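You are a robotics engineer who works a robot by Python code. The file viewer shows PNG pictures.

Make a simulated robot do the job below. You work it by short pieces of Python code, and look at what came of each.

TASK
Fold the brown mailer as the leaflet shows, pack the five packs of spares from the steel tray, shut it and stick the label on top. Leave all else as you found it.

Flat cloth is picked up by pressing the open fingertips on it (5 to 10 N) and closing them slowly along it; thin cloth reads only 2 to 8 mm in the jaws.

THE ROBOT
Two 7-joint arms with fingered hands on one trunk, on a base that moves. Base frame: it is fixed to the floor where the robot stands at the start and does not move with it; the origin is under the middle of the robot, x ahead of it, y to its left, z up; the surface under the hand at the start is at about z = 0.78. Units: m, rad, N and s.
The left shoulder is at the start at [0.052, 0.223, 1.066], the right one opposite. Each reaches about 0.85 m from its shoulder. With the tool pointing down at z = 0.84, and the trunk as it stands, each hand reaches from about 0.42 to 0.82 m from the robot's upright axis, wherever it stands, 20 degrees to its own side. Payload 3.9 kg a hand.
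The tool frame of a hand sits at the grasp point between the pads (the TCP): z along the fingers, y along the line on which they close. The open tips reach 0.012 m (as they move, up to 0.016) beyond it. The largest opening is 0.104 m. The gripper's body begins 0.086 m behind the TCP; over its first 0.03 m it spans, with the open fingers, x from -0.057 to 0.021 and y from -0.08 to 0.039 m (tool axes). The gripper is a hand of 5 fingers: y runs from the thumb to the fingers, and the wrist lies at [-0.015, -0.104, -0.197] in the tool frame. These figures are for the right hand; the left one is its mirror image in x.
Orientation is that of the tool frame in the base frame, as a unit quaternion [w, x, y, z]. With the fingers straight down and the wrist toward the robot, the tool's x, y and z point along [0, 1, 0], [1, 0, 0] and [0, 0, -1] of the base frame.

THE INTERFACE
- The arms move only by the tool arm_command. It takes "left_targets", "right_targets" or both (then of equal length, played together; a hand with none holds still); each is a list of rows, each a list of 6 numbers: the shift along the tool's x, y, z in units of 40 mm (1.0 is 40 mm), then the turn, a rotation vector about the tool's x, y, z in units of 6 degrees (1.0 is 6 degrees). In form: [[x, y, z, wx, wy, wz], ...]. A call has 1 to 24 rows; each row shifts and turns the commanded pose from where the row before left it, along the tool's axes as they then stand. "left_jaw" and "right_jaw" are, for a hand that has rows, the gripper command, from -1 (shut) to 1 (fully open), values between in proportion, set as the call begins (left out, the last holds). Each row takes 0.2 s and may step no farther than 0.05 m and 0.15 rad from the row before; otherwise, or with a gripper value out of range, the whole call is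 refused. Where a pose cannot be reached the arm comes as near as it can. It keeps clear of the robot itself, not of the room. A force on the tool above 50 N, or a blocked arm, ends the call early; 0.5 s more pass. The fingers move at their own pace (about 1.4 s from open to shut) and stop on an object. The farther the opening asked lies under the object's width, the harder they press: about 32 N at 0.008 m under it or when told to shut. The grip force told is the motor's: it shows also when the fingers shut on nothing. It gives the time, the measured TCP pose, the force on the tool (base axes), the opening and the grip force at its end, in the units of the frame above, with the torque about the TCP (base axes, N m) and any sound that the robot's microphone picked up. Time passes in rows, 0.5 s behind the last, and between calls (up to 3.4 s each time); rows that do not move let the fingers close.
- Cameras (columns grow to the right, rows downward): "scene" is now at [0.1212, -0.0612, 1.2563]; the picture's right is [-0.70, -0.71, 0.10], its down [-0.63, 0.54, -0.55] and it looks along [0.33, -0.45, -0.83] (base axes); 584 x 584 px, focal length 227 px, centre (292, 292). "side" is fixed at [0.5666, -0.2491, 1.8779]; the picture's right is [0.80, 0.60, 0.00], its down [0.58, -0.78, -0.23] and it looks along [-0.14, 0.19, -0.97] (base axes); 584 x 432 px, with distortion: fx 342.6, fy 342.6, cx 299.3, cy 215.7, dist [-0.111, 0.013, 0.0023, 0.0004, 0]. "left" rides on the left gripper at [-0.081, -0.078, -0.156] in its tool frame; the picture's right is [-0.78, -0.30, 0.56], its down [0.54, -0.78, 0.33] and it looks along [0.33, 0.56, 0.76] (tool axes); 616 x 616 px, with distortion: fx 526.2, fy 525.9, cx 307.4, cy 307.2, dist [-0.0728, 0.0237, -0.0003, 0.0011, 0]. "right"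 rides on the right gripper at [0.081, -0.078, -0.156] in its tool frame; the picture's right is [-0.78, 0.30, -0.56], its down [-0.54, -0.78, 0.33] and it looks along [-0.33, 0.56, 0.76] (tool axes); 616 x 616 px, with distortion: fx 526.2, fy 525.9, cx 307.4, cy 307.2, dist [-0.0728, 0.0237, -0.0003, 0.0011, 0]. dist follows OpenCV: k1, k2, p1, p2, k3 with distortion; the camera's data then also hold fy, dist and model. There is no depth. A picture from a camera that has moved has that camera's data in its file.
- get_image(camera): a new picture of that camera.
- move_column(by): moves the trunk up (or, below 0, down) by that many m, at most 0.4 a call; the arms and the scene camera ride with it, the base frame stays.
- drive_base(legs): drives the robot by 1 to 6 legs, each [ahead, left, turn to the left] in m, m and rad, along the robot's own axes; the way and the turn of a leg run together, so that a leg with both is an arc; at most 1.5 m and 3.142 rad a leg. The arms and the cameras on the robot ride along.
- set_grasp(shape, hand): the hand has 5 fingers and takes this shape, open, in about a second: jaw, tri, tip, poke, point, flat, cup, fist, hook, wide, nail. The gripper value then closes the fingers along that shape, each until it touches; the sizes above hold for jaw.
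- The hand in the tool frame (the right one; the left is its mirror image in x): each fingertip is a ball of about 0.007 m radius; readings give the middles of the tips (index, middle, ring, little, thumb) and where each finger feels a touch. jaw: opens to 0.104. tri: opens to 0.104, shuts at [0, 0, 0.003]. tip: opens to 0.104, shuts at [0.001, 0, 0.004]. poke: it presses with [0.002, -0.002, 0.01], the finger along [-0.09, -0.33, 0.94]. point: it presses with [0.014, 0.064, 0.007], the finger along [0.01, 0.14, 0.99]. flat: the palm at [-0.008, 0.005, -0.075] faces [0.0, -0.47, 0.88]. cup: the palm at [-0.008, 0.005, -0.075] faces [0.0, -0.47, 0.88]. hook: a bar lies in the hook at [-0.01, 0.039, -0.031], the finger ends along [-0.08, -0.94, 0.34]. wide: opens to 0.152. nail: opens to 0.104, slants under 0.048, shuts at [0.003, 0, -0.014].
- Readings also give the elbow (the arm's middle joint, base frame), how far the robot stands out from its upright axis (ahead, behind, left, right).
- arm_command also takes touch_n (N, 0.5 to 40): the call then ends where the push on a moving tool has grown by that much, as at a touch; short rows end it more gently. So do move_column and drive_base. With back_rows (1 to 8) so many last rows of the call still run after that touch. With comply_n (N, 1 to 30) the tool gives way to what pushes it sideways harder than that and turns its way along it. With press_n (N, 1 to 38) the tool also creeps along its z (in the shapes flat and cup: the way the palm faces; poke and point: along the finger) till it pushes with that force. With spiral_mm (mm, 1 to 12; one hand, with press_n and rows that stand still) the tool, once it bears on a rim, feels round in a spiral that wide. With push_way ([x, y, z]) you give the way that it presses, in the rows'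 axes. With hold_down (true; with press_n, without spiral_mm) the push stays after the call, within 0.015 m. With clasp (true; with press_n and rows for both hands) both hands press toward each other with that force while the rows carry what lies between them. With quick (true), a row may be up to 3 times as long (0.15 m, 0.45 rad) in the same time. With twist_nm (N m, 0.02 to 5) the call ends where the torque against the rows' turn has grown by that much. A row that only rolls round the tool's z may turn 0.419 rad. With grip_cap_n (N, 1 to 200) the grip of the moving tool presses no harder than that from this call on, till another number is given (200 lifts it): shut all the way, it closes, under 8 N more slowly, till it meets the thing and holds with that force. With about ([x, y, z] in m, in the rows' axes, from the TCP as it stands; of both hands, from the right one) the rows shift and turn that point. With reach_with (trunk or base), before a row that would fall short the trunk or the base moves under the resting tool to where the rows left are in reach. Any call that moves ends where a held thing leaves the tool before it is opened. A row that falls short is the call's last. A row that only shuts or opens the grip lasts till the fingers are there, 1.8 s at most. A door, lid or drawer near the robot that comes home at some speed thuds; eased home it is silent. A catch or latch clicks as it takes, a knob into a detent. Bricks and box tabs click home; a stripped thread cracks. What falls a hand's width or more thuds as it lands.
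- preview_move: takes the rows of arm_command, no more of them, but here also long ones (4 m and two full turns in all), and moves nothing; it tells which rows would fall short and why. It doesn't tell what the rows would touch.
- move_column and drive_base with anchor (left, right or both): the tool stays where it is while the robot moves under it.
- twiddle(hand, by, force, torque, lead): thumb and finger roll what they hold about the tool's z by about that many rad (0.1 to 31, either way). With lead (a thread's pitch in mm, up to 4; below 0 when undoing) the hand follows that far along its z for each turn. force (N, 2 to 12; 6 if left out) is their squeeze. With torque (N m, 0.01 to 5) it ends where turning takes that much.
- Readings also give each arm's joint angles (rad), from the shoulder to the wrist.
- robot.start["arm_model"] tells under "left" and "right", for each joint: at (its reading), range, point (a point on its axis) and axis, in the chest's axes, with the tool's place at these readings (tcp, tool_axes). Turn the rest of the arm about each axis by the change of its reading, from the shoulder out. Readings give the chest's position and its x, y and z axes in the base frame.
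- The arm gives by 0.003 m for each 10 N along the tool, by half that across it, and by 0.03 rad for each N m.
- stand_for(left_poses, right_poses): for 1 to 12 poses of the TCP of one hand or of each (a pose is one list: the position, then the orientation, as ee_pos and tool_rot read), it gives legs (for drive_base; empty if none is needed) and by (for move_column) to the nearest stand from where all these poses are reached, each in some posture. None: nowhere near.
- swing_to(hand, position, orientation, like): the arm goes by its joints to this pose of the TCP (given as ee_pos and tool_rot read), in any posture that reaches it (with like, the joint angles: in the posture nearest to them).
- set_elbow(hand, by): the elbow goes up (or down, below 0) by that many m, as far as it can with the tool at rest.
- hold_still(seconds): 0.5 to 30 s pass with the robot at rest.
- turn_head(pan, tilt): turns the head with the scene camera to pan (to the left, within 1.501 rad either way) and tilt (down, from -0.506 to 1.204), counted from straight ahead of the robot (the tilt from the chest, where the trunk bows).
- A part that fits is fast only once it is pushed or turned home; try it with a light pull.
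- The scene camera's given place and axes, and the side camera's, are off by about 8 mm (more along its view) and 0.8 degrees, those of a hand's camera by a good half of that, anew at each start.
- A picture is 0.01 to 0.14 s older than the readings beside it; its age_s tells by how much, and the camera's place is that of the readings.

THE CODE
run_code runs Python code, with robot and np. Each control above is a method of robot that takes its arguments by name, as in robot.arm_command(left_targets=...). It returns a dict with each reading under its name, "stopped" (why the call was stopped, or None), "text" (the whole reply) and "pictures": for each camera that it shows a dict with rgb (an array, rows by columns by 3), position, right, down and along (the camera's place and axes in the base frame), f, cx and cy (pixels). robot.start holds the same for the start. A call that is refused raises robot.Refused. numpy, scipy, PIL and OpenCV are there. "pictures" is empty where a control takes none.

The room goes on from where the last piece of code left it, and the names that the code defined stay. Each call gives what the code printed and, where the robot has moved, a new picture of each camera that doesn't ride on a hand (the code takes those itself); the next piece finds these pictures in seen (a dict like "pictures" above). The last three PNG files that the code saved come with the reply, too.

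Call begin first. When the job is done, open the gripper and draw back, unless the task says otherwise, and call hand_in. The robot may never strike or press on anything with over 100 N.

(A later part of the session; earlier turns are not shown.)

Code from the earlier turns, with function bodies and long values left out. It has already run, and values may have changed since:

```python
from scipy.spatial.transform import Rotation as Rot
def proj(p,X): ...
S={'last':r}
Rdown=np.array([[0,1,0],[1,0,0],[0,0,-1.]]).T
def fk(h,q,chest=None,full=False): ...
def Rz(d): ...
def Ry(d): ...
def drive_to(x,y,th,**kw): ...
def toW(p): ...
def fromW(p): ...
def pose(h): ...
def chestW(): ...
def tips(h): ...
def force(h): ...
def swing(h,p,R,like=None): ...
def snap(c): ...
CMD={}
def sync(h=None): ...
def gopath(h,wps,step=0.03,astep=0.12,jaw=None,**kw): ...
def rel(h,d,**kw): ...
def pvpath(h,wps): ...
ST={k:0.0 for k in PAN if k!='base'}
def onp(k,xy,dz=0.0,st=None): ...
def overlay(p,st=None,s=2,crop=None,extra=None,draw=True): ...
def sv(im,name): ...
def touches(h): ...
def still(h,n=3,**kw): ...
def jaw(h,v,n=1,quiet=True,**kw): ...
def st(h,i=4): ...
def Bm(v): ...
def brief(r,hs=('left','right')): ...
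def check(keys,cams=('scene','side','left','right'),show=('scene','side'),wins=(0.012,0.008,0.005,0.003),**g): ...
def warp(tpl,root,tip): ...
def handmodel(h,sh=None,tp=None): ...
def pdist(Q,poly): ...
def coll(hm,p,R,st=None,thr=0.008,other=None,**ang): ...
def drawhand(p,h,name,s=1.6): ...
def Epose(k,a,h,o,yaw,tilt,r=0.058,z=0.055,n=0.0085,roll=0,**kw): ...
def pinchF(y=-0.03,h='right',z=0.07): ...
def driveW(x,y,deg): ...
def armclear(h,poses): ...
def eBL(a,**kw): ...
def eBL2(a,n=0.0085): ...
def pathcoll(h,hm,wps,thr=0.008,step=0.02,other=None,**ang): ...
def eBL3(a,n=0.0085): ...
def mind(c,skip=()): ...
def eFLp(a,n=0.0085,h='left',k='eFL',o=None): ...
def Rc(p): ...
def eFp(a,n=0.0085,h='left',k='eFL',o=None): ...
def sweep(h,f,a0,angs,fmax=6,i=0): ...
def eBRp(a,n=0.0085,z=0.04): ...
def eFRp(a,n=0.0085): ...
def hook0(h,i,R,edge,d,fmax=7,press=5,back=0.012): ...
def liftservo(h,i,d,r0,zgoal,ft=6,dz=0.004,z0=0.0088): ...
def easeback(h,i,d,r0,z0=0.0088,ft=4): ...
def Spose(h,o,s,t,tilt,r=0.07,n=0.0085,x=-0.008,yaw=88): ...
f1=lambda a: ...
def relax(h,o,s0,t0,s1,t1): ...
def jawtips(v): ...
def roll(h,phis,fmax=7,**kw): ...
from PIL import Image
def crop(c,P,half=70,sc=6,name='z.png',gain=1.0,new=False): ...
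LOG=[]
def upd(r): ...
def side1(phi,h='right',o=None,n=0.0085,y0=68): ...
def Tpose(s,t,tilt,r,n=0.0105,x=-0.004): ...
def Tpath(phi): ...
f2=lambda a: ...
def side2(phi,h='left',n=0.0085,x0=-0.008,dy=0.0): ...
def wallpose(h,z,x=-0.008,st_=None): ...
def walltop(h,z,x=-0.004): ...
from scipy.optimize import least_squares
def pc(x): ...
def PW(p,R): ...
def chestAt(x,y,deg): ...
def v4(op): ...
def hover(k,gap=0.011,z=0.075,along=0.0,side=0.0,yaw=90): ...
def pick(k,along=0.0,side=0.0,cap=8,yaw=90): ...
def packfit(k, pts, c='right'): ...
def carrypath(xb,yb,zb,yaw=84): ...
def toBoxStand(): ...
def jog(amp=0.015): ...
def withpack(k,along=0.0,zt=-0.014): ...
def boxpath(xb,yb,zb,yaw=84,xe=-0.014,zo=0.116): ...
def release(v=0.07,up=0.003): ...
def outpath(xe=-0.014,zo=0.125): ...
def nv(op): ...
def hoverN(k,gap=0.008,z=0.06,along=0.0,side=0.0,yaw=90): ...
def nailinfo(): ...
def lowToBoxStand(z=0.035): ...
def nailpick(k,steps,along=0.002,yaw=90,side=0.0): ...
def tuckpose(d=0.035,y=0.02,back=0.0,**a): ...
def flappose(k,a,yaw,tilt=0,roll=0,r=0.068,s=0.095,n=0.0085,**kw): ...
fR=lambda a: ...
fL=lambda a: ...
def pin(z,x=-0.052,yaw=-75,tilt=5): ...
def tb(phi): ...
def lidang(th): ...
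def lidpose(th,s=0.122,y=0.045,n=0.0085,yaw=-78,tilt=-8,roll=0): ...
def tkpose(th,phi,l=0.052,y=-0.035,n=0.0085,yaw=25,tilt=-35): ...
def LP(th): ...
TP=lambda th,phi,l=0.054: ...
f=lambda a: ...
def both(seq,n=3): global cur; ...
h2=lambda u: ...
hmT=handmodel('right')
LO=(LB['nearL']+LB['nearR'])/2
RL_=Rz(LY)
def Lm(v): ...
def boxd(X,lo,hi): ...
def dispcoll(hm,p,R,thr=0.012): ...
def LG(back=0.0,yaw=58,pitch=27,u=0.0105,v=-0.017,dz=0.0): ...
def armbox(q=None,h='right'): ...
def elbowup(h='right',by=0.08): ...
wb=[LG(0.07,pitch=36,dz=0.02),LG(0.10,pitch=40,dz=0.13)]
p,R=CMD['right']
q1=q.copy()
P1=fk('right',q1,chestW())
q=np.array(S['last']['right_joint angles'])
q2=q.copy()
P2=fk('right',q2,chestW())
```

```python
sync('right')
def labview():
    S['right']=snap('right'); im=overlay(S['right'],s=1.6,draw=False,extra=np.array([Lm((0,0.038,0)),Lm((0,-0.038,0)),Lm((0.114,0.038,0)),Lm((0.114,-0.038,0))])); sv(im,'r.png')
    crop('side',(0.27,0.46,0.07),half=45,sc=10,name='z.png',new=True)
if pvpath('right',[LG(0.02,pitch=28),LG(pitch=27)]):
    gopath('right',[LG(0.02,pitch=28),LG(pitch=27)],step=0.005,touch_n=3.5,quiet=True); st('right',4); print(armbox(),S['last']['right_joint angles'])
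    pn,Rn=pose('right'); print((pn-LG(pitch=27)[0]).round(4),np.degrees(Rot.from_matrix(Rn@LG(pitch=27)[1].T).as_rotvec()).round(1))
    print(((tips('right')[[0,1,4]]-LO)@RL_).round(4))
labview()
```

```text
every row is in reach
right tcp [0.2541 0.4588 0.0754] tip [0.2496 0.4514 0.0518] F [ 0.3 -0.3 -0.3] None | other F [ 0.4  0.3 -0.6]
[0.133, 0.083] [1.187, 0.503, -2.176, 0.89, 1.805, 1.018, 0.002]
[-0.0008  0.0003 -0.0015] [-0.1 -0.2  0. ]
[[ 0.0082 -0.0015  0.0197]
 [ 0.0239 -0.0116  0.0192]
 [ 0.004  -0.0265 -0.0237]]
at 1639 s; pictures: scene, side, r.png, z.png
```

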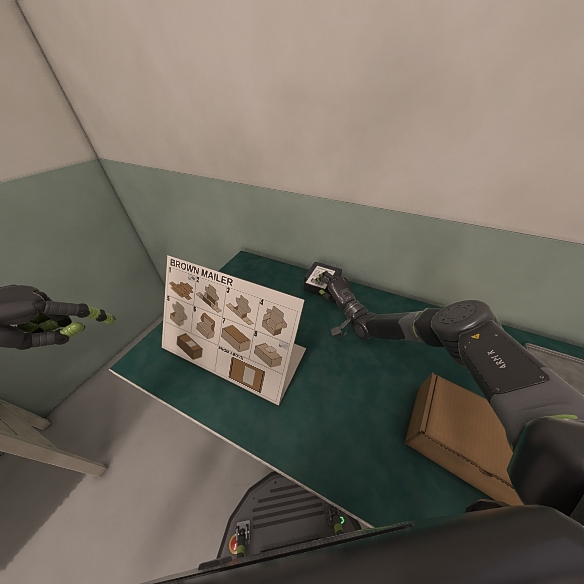

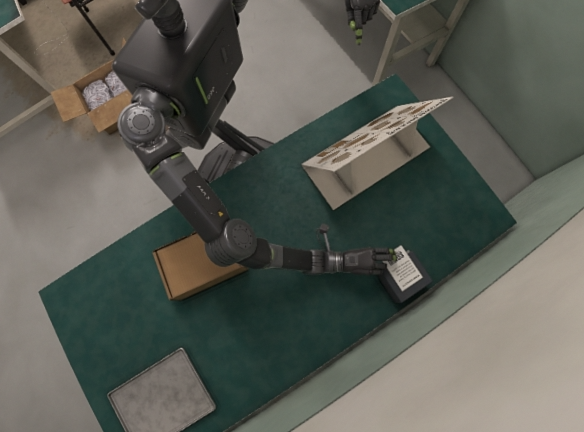

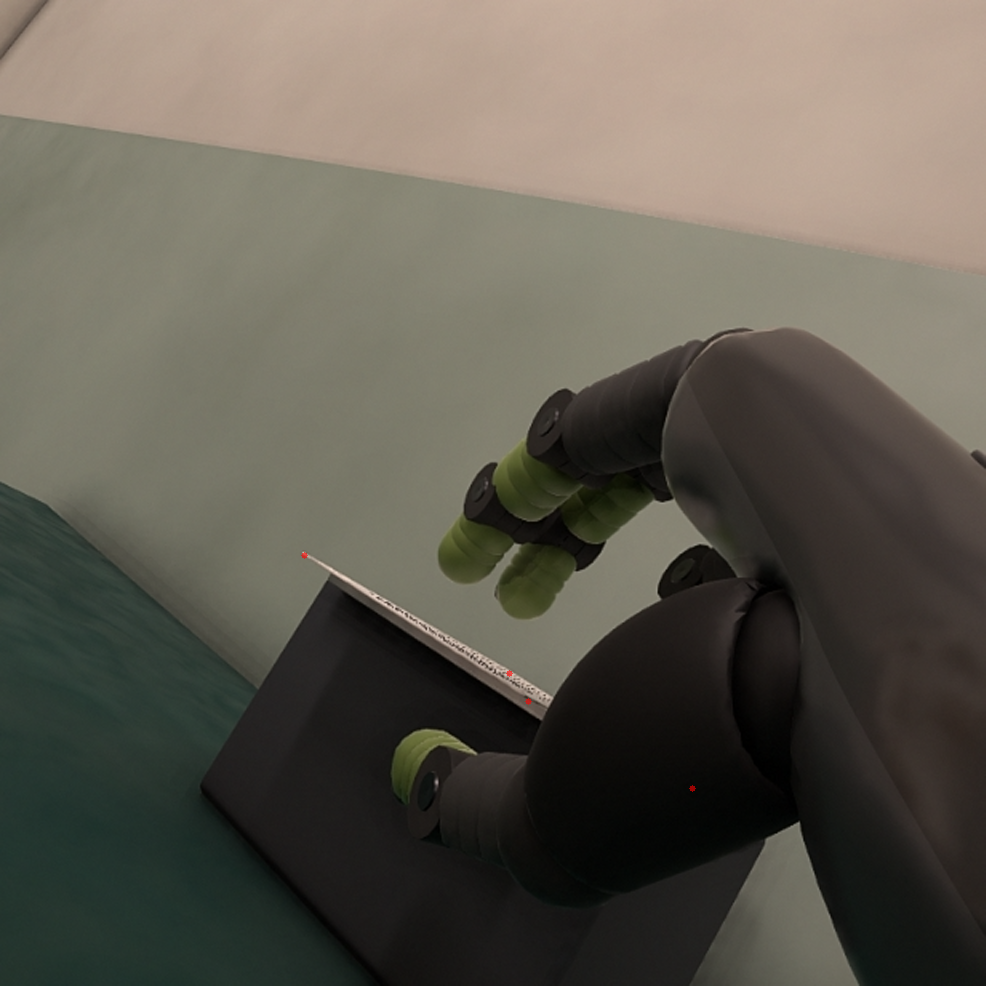

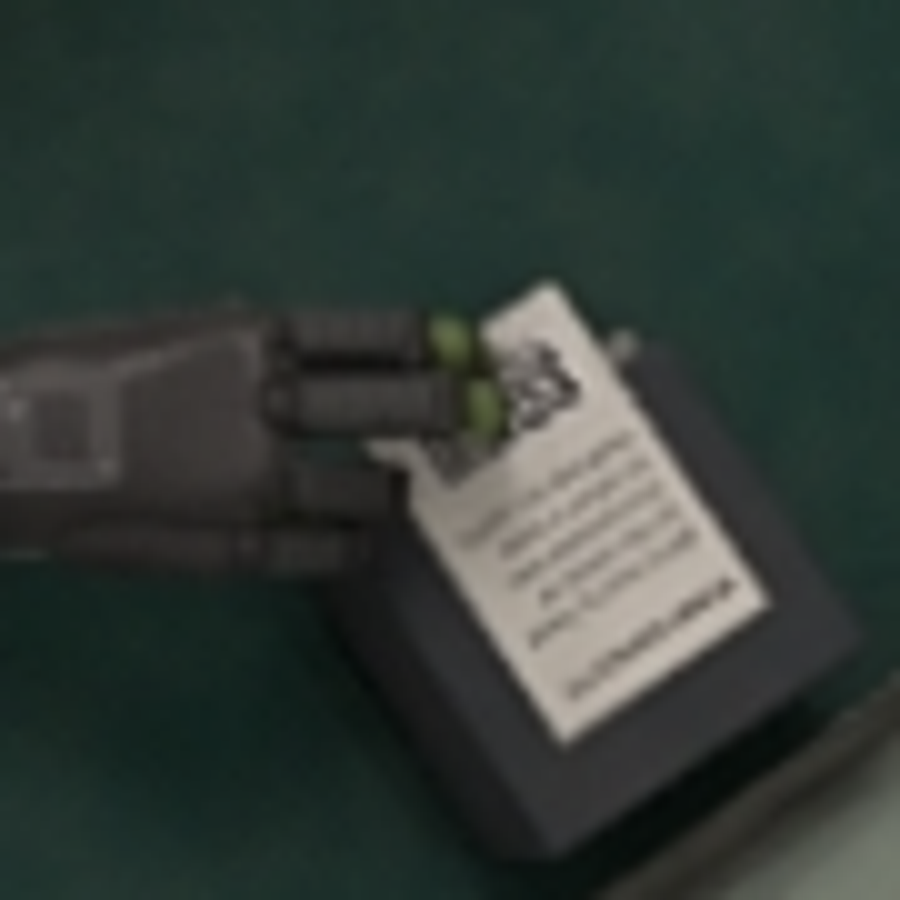

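```python
sync('right'); rel('right',tuple(RL_@[0.004,0,0.002]),step=0.002,quiet=True); print(((tips('right')[[0,1,4]]-LO)@RL_).round(4))
jaw('right',-0.75,4); print(((tips('right')[[0,1,4]]-LO)@RL_).round(4),touches('right'))
still('right',7,jr=-1,grip_cap_n=6,quiet=True); st('right',4); print(((tips('right')[[0,1,4]]-LO)@RL_).round(4),S['last']['right_opening'],S['last']['right_finger_force'],LOG[-1])
labview()
```

```text
[[ 0.0131 -0.0007  0.0233]
 [ 0.0288 -0.0108  0.0229]
 [ 0.0091 -0.0257 -0.0201]]
[[ 0.0095 -0.005   0.0132]
 [ 0.026  -0.015   0.0141]
 [ 0.011  -0.0215 -0.0111]] None
right tcp [0.2581 0.4597 0.0787] tip [0.2576 0.4593 0.0717] F [ 0.  -0.1  2. ] right_touch: [[0.0101, 0.0029, 0.0062], [-0.0089, 0.0038, 0.0066], -, -, [-0.001, -0.0076, -0.0183]] | other F [ 0.5 -0.   0.1]
[[ 0.0082 -0.0075  0.0084]
 [ 0.0234 -0.0168  0.0097]
 [ 0.0118 -0.0183 -0.0038]] 0.0005 5.8 (1042.0, 'heard: thud')
at 1643 s; pictures: scene, side, r.png, z.png
```

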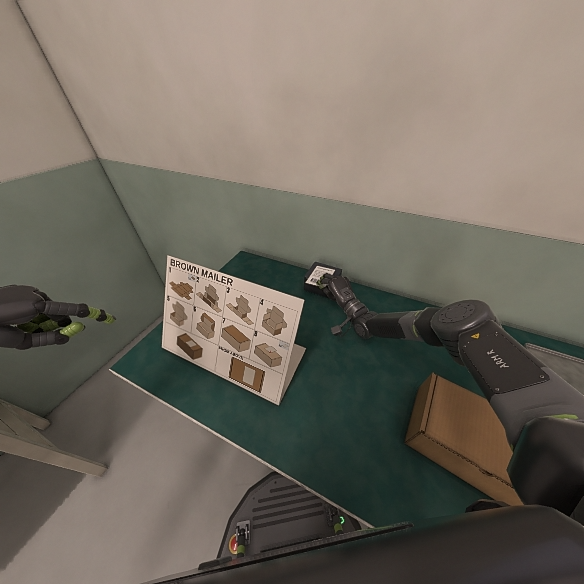

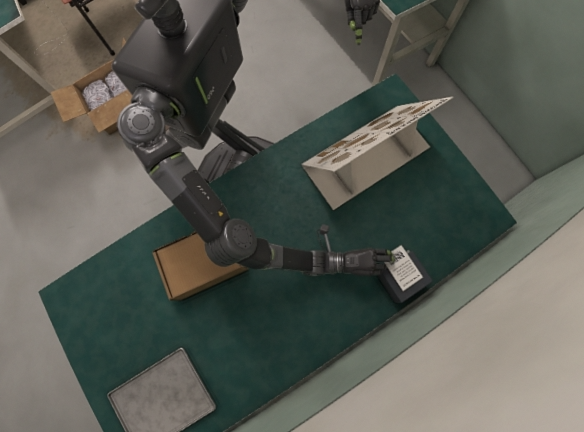

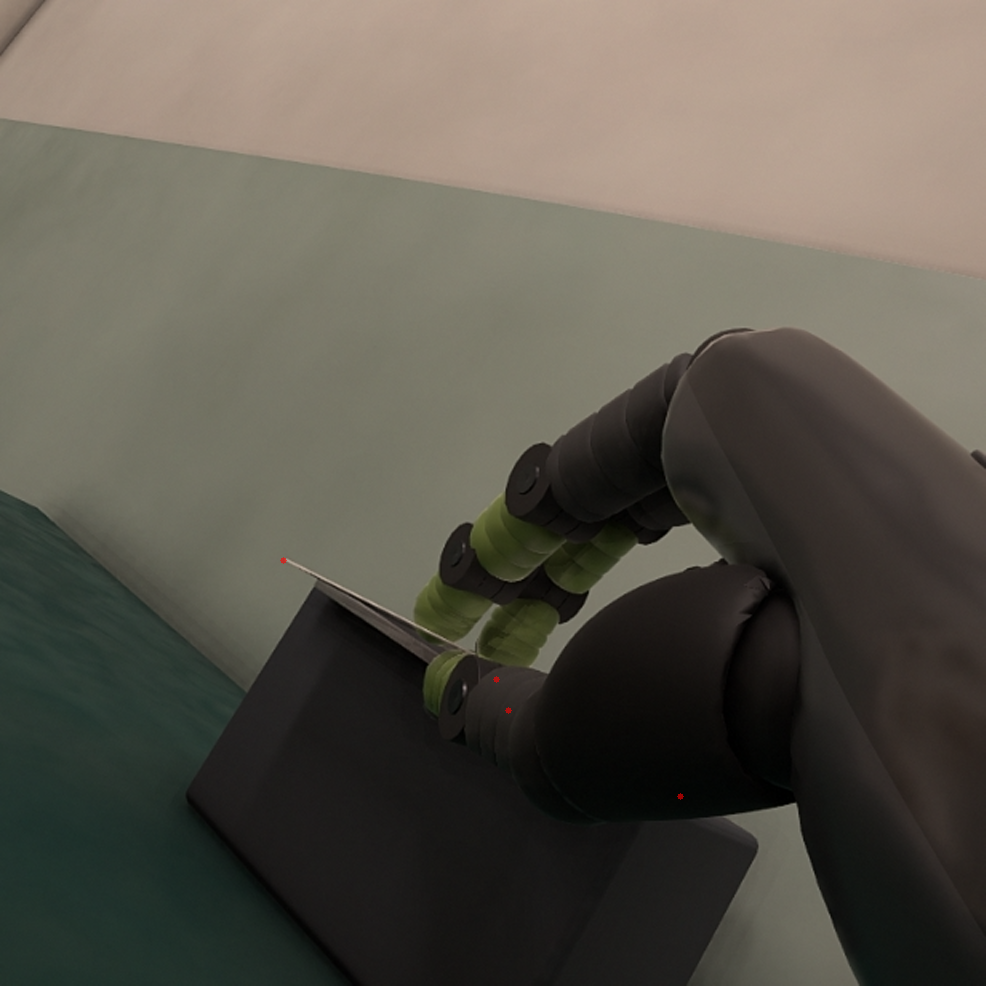

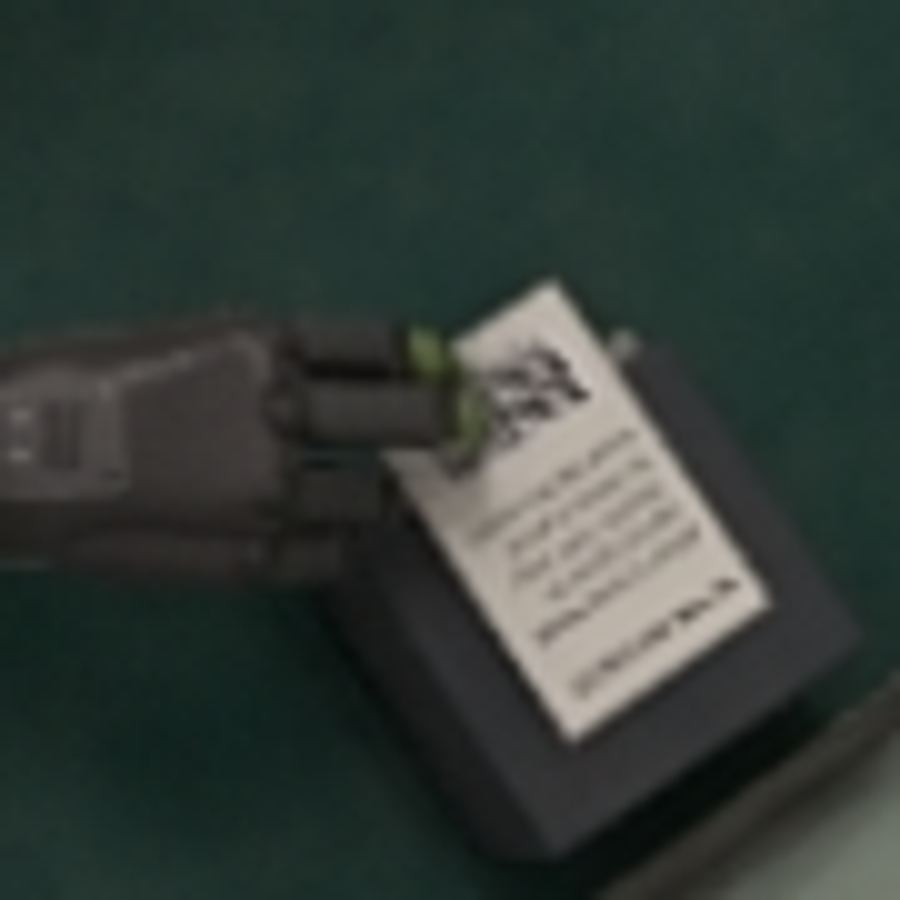

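```python
sync('right')
for d in (0.008,0.012,0.02):
    rel('right',(0,0,d),step=0.003,touch_n=5,quiet=True); st('right',4)
    if S['bad']: break
labview()
```

```text
right tcp [0.2598 0.4583 0.0871] tip [0.2593 0.4579 0.0801] F [-0.9  0.1  0.7] right_touch: [[0.008, 0.0012, 0.006], [-0.0093, 0.003, 0.0053], -, -, [0.0008, 0.0001, 0.0011]] | other F [-0.9 -0.3 -0.3]
right tcp [0.2591 0.4585 0.0988] tip [0.2586 0.4581 0.0918] F [0.6 0.1 0. ] right_touch: [[0.0088, -0.0009, 0.005], [-0.009, 0.0015, 0.0046], -, -, [0.0007, -0.0004, 0.0019]] | other F [-0.7  0.7  0.7]
right tcp [0.26   0.4589 0.1192] tip [0.26   0.4593 0.1132] F [ 0.6 -0.2  0. ] right_touch: [[0.0089, 0.0006, 0.0039], [-0.0084, 0.0008, 0.0024], -, -, [-0.0002, 0.0009, 0.0034]] | other F [-0.7 -0.2 -0.2]
at 1647 s; pictures: scene, side, r.png, z.png
```

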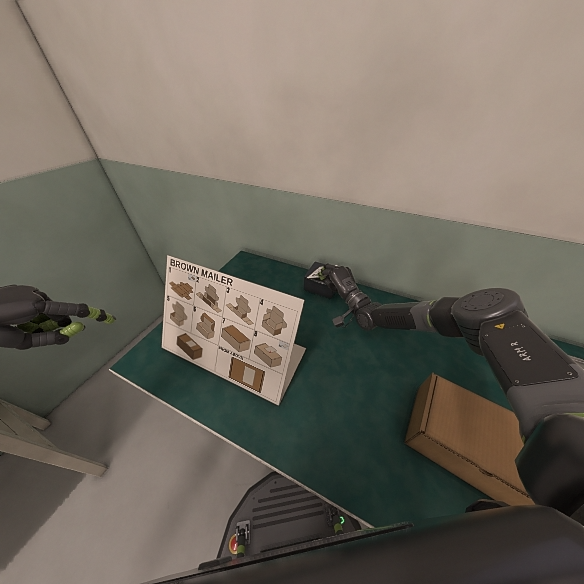

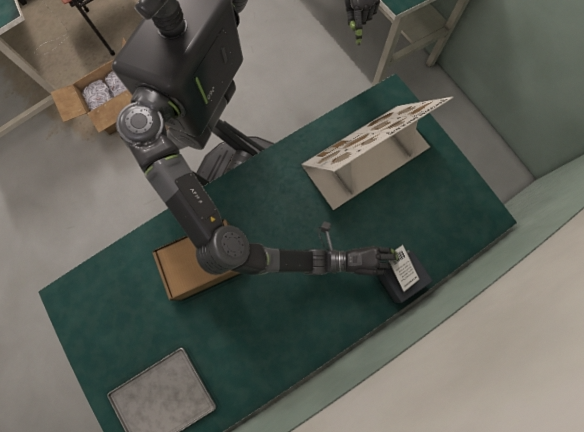

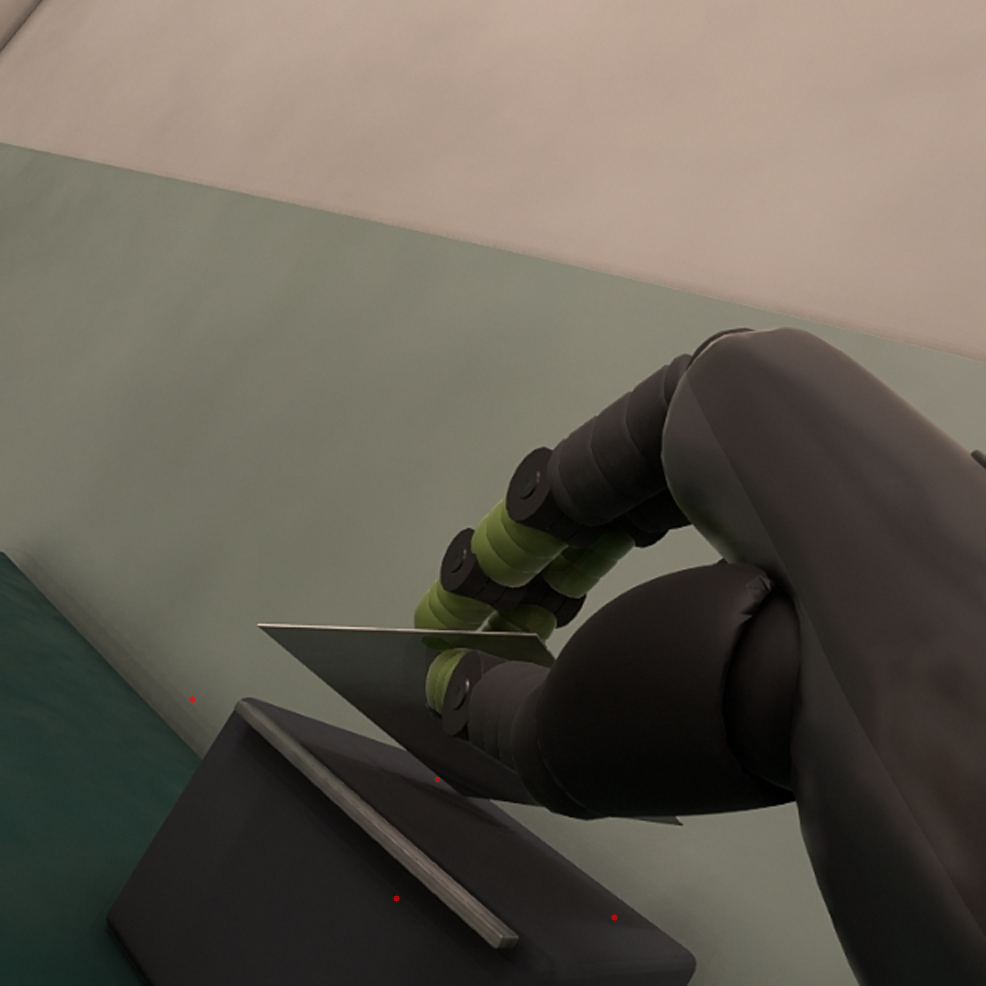

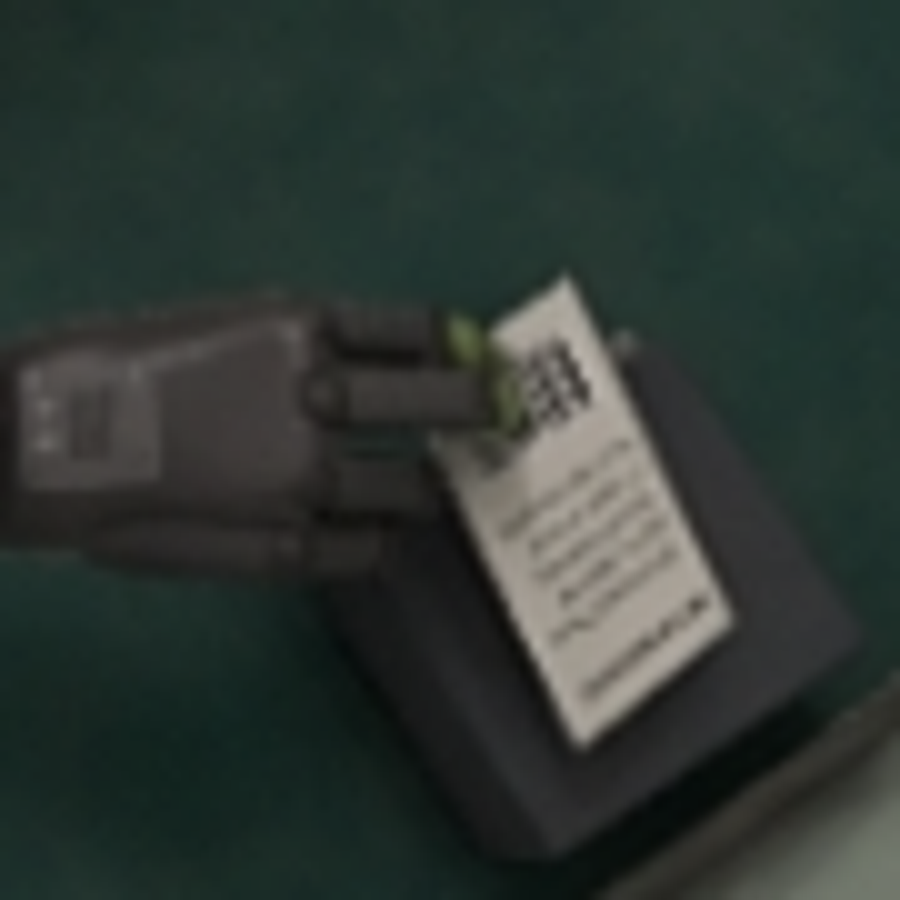

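```python
still('right',4,jr=-1,grip_cap_n=10,quiet=True)
rel('right',(0,0,0.04),step=0.005,quiet=True); st('right',4)
rel('right',(-0.05,-0.10,0.02),step=0.01,quiet=True); st('right',4); print(armbox(),S['last']['right_joint angles'])
for c in ('right','side','scene'): S[c]=snap(c)
Image.fromarray(np.clip(S['right']['rgb']*1.4,0,255).astype('uint8')).resize((1232,1232),Image.BICUBIC).save('r.png')
pn,Rn=pose('right'); print(crop('side',pn+[0.04,0,0],half=45,sc=10,name='z.png')); print(crop('scene',pn+[0.04,0,0],half=40,sc=10,name='z2.png'))
```

```text
right tcp [0.2588 0.4581 0.1588] tip [0.2591 0.4583 0.153 ] F [-0.6  0.4 -0.4] right_touch: [[0.0089, 0.0008, 0.003], [-0.0093, 0.0006, 0.0034], -, -, [-0.0003, 0.0005, 0.0032]] | other F [ 0.4 -0.2  0. ]
right tcp [0.2077 0.3577 0.1812] tip [0.208  0.3579 0.1754] F [-0.   0.3  0.4] right_touch: [[0.0091, 0.001, 0.0025], [-0.0087, 0.0012, 0.0029], -, -, [0.0003, 0.0003, 0.0032]] | other F [ 0.1 -0.2  0.2]
[0.212, 0.07] [1.382, 1.021, -2.098, 1.607, 1.749, 0.911, -0.276]
[366.7783 272.5903]
[353.1157 271.0412]
at 1653 s; pictures: scene, side, r.png, z.png, z2.png
```

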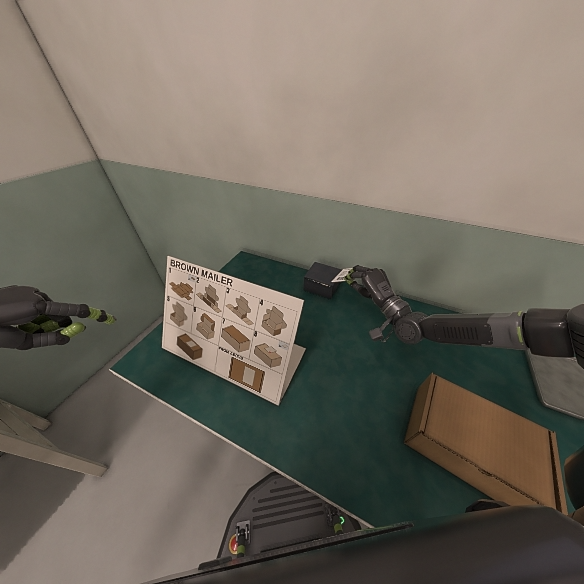

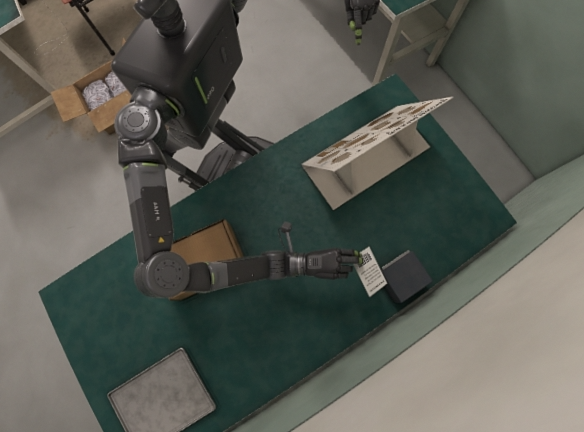

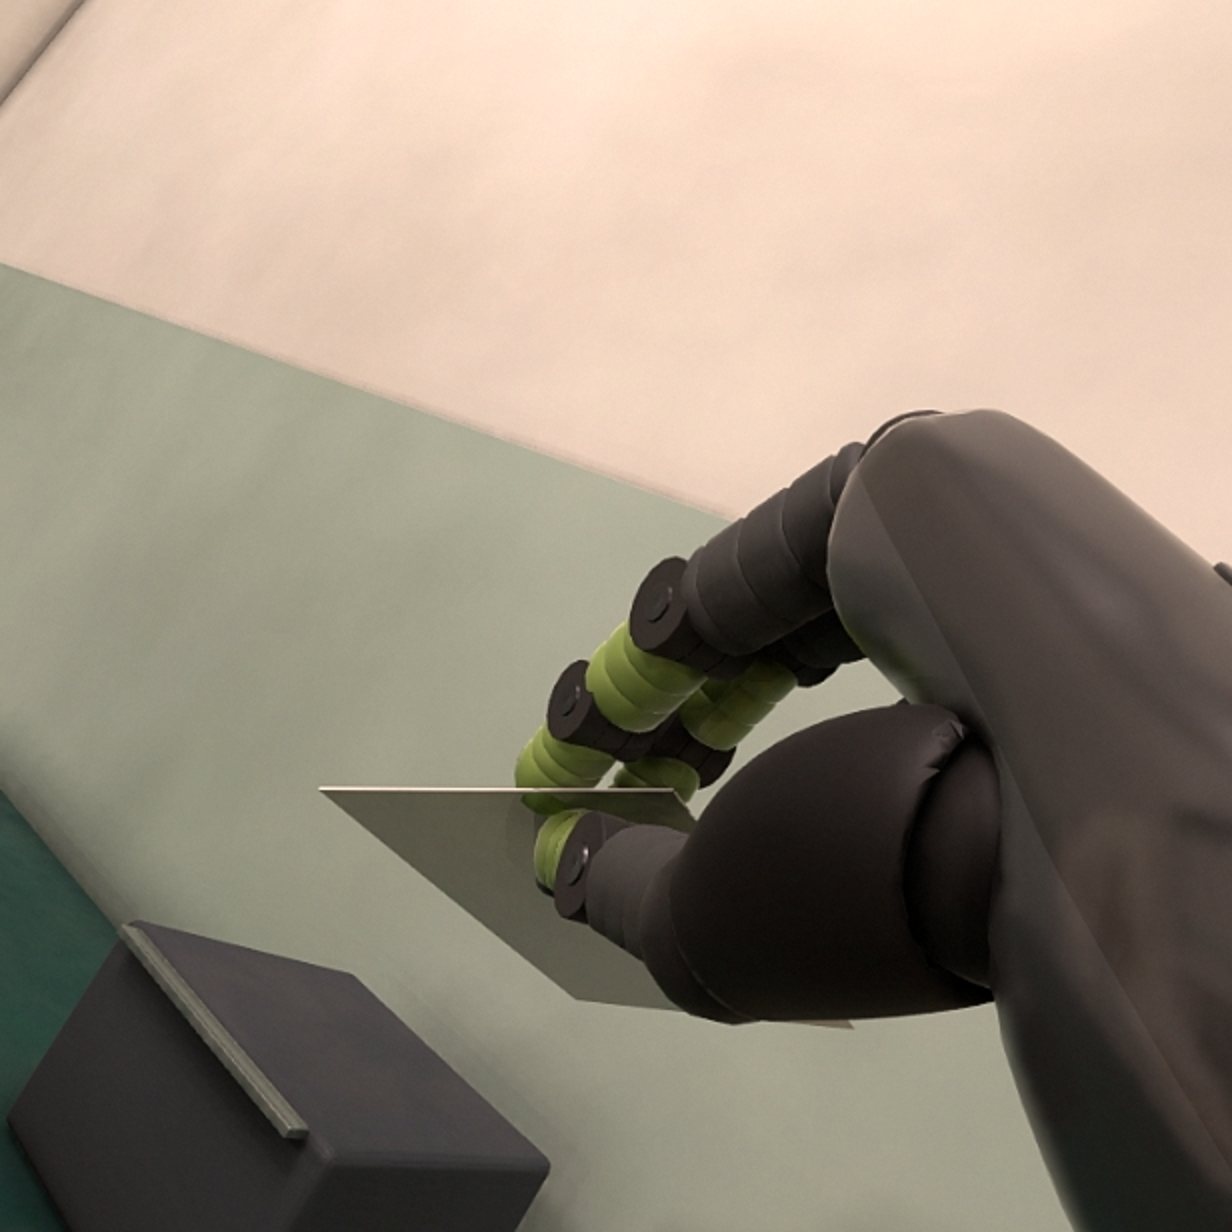

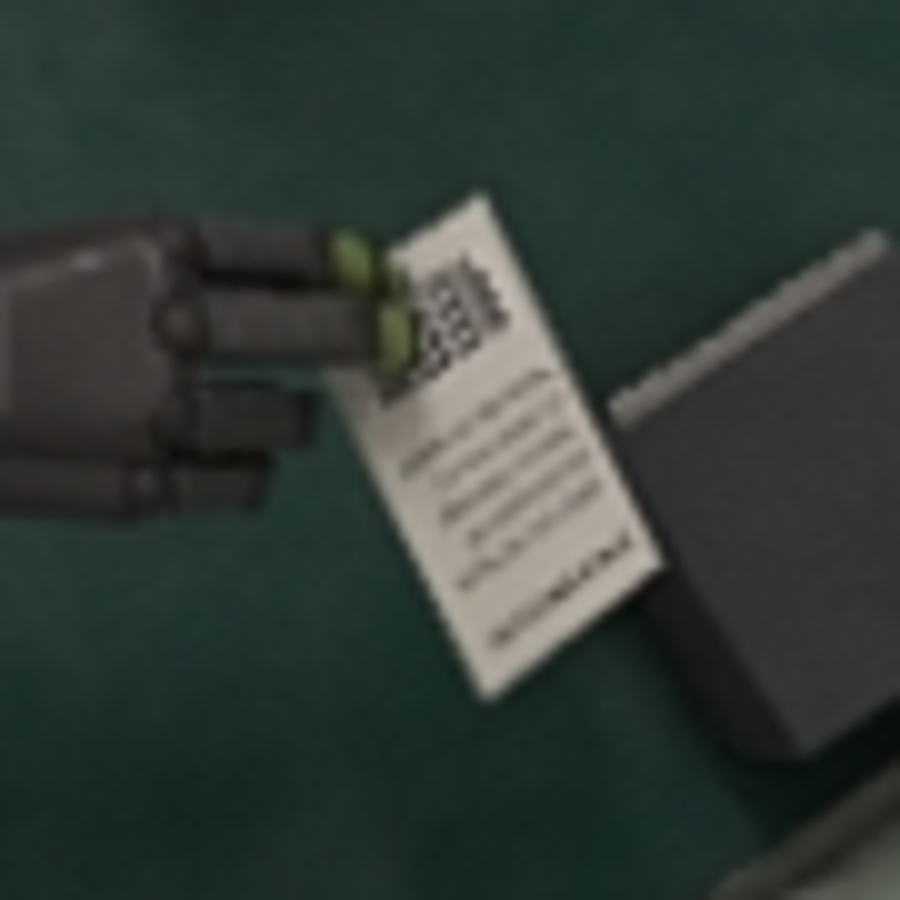

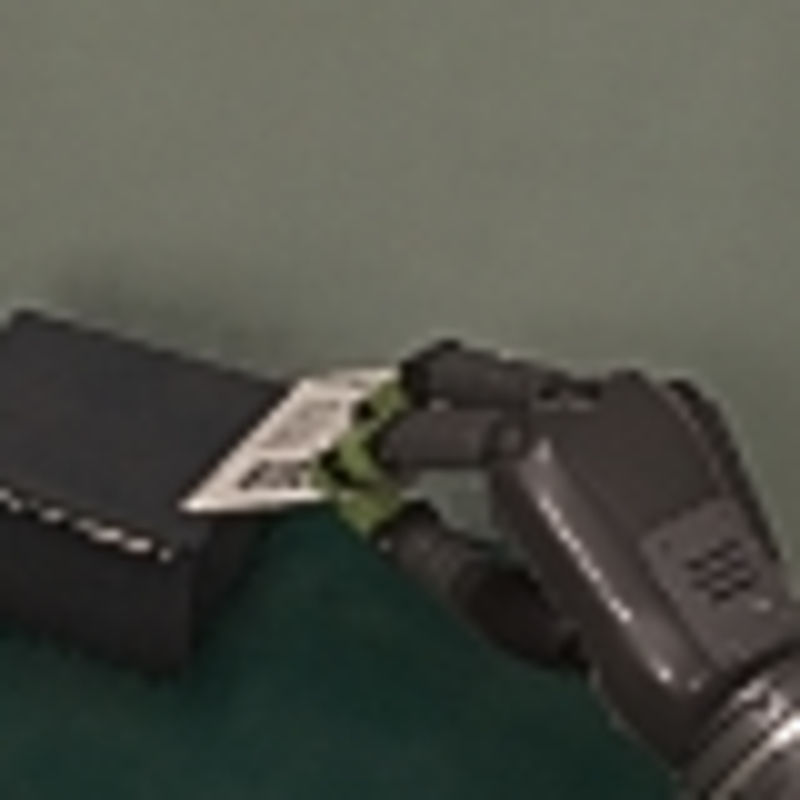

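```python
LC=np.array([(0,0.038,0),(0,-0.038,0),(0.114,0.038,0),(0.114,-0.038,0)])
def fitlab(obs,R0,t0):
    def r_(x):
        R=Rot.from_rotvec(x[:3]).as_matrix()@R0; P=LC@R.T+t0+x[3:]
        return np.concatenate([w*(np.array(proj(c,P[[i]]))[0]-uv) for c,i,uv,w in obs])
    s=least_squares(r_,np.zeros(6),x_scale=[.1,.1,.1,.01,.01,.01]); print('res',s.fun.round(1))
    return Rot.from_rotvec(s.x[:3]).as_matrix()@R0,t0+s.x[3:]
R0=Rn@np.linalg.inv(Rz(58)@Ry(-90)@Rdown); t0=pn-R0@np.array([0.015,-0.013,0])
obs=[(S['right'],i,h2(u),1) for i,u in enumerate(((320,789),(674,790),(577,999),(854,1029)))]
sd=lambda u:np.array([366-45,272-45])+(np.array(u)+0.5)/10-0.5
obs+=[(S['side'],0,sd((482,188)),1),(S['side'],2,sd((668,567)),1),(S['side'],3,sd((487,706)),1)]
Rl,tl=fitlab(obs,R0,t0)
LH=(Rn.T@Rl,Rn.T@(tl-pn)); print(LH[0].round(3),LH[1].round(4)); print('pinch on label',(Rl.T@(tips('right')[[0,1,4]]-tl).T).T.round(4))
print((LC@Rl.T+tl).round(3))
```

```text
res [-1.5 -0.6  0.5  0.2 -0.5  0.1  1.3  0.2  1.6  1.7  1.1  0.9  1.6  0.7]
[[-0.869  0.491  0.056]
 [ 0.03  -0.06   0.998]
 [ 0.494  0.869  0.038]] [ 0.0196 -0.0001  0.0119]
pinch on label [[ 0.0061 -0.0126  0.0039]
 [ 0.0205 -0.0215  0.0048]
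 [ 0.0126 -0.0172 -0.0063]]
[[0.198 0.411 0.159]
 [0.197 0.343 0.193]
 [0.309 0.398 0.137]
 [0.308 0.33  0.171]]
at 1653 s; pictures: none, as the robot has not moved
```

```python
sync('right'); p,R=CMD['right']; gopath('right',[((0.16,0.30,0.235),R)],step=0.012,quiet=True); print(S['bad'],armbox(),S['last']['right_joint angles'])
b=fromW((-0.555,-0.03,0)); r=drive_to(b[0],b[1],np.radians(0-19),touch_n=20); sync(); brief(r); print(toW([*r['robot x, y, heading'][:2],0.78]),np.degrees(r['robot x, y, heading'][2])+19,touches('right'))
upd(robot.turn_head(pan=0.0,tilt=0.8))
S['right']=snap('right'); pn,Rn=pose('right'); sv(overlay(S['right'],s=1.6,draw=False,extra=(LC@LH[0].T+LH[1])@Rn.T+pn),'r.png')
```

```text
False [0.237, 0.083] [1.456, 1.314, -2.079, 1.923, 1.703, 0.81, -0.36]
[-0.2257, -0.1936, -0.324] None
t=1667.4 | left p=[-0.2191  0.2876  0.3304] F=[-0.1  0.3  0.6] op=0.0000 g=0.1 el=[-0.57  0.52  0.45] | right p=[-0.0375 -0.3099  0.2329] F=[-0.5  0.2  0.7] op=0.0005 g=9.8 el=[-0.44 -0.56  0.4 ]
[-0.556 -0.03   0.   ] 0.43616743776132694 right_touch: [[0.0087, -0.0002, 0.003], [-0.0093, 0.0011, 0.0027], -, -, [0.0002, -0.0001, 0.0034]]
at 1669 s; pictures: scene, side, r.png
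```

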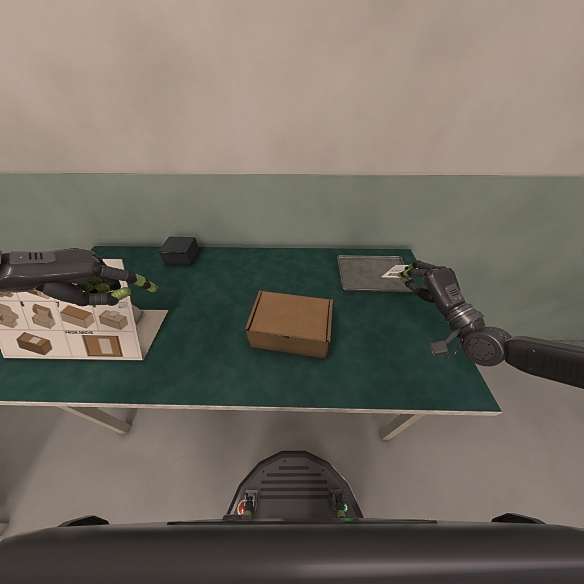

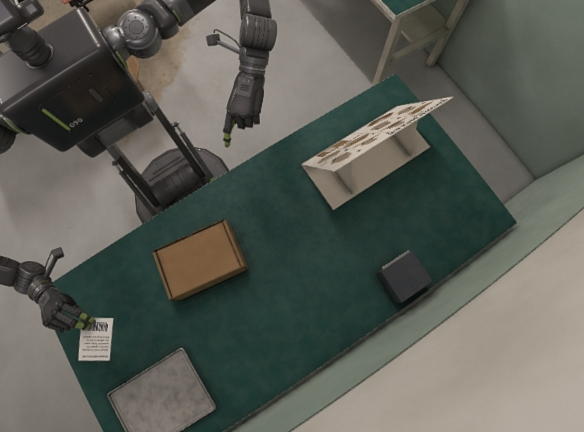

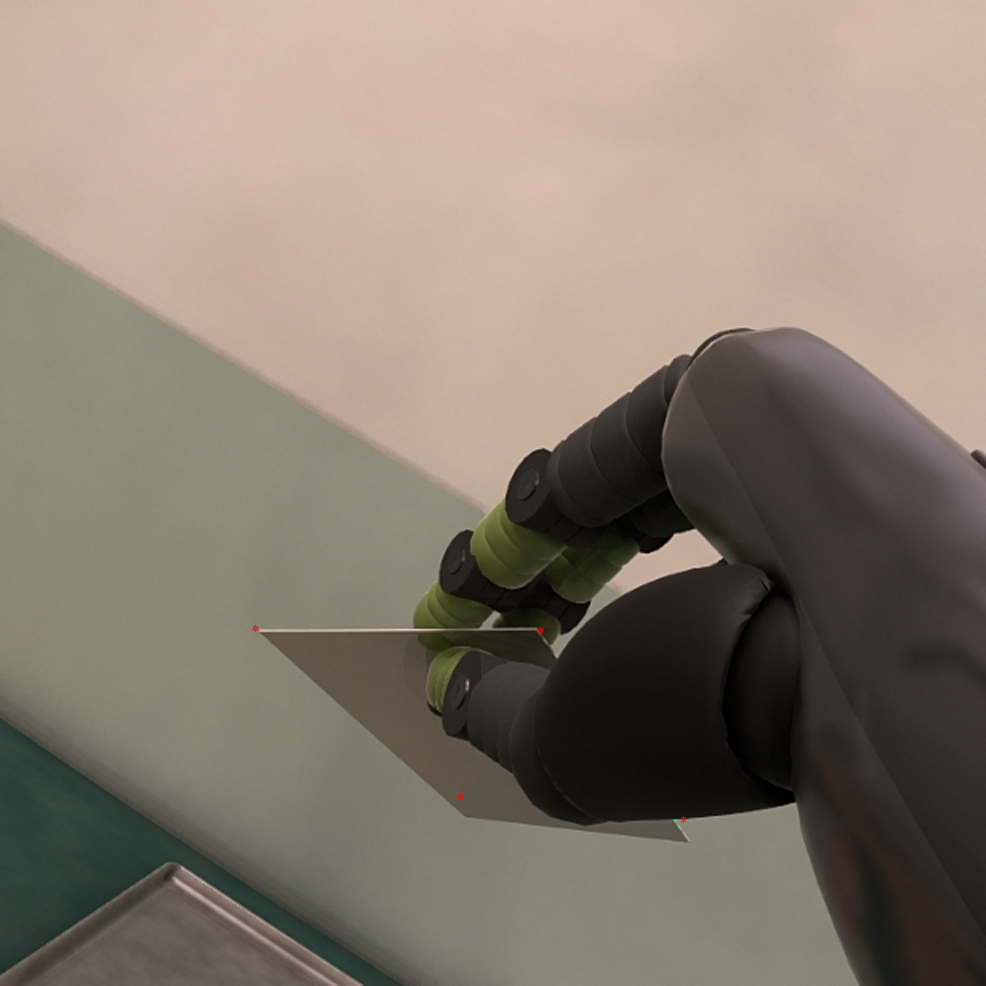

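```python
h16=lambda u:(np.array(u,float)+0.5)/1.6-0.5
obs=[(S['right'],i,h16(u),1) for i,u in enumerate(((257,630),(539,630),(467,817),(689,842)))]
Rl,tl=fitlab(obs,Rn@LH[0],Rn@LH[1]+pn); LH=(Rn.T@Rl,Rn.T@(tl-pn)); print(LH[0].round(3),LH[1].round(4)); PINCH=(Rl.T@((tips('right')[4])-tl)); print(PINCH.round(4))
gopath('left',[((-0.10,0.20,0.22),Rz(-65)@Ry(-5)@Rdown)],quiet=True); sync('left')
check(['x','y','yaw','lid','B','F'],cams=('left','side','scene'),show=('left',))
print('theta',180-ST['B']-ST['lid'], [ (Rz(-ST['yaw'])@(onp('lid',(s_,0),-0.0015)-Bm((0,0,0)))).round(4) for s_ in (0.17,0.317)])
```

```text
res [ 0.6  0.4 -0.4 -0.2 -1.3 -0.4  1.   0.2]
[[-0.884  0.467  0.004]
 [-0.023 -0.052  0.998]
 [ 0.466  0.883  0.057]] [ 0.0197 -0.0004  0.0117]
[ 0.0132 -0.0175 -0.0049]
{'x': -0.0554, 'y': -0.0147, 'yaw': -8.7, 'lid': 91.9, 'B': 90.9, 'F': 89.2} {'lid': 180, 'B': 78, 'F': 107} [[-0.3, 0.2, 1.2], [-0.6, -0.7, 0.1], [0.8, 0.5, 0.5]]
theta -2.8755765337105146 [array([ 0.0749, -0.    ,  0.0965]), array([-0.0719, -0.    ,  0.0891])]
at 1670 s; pictures: scene, side, left_o.png
```

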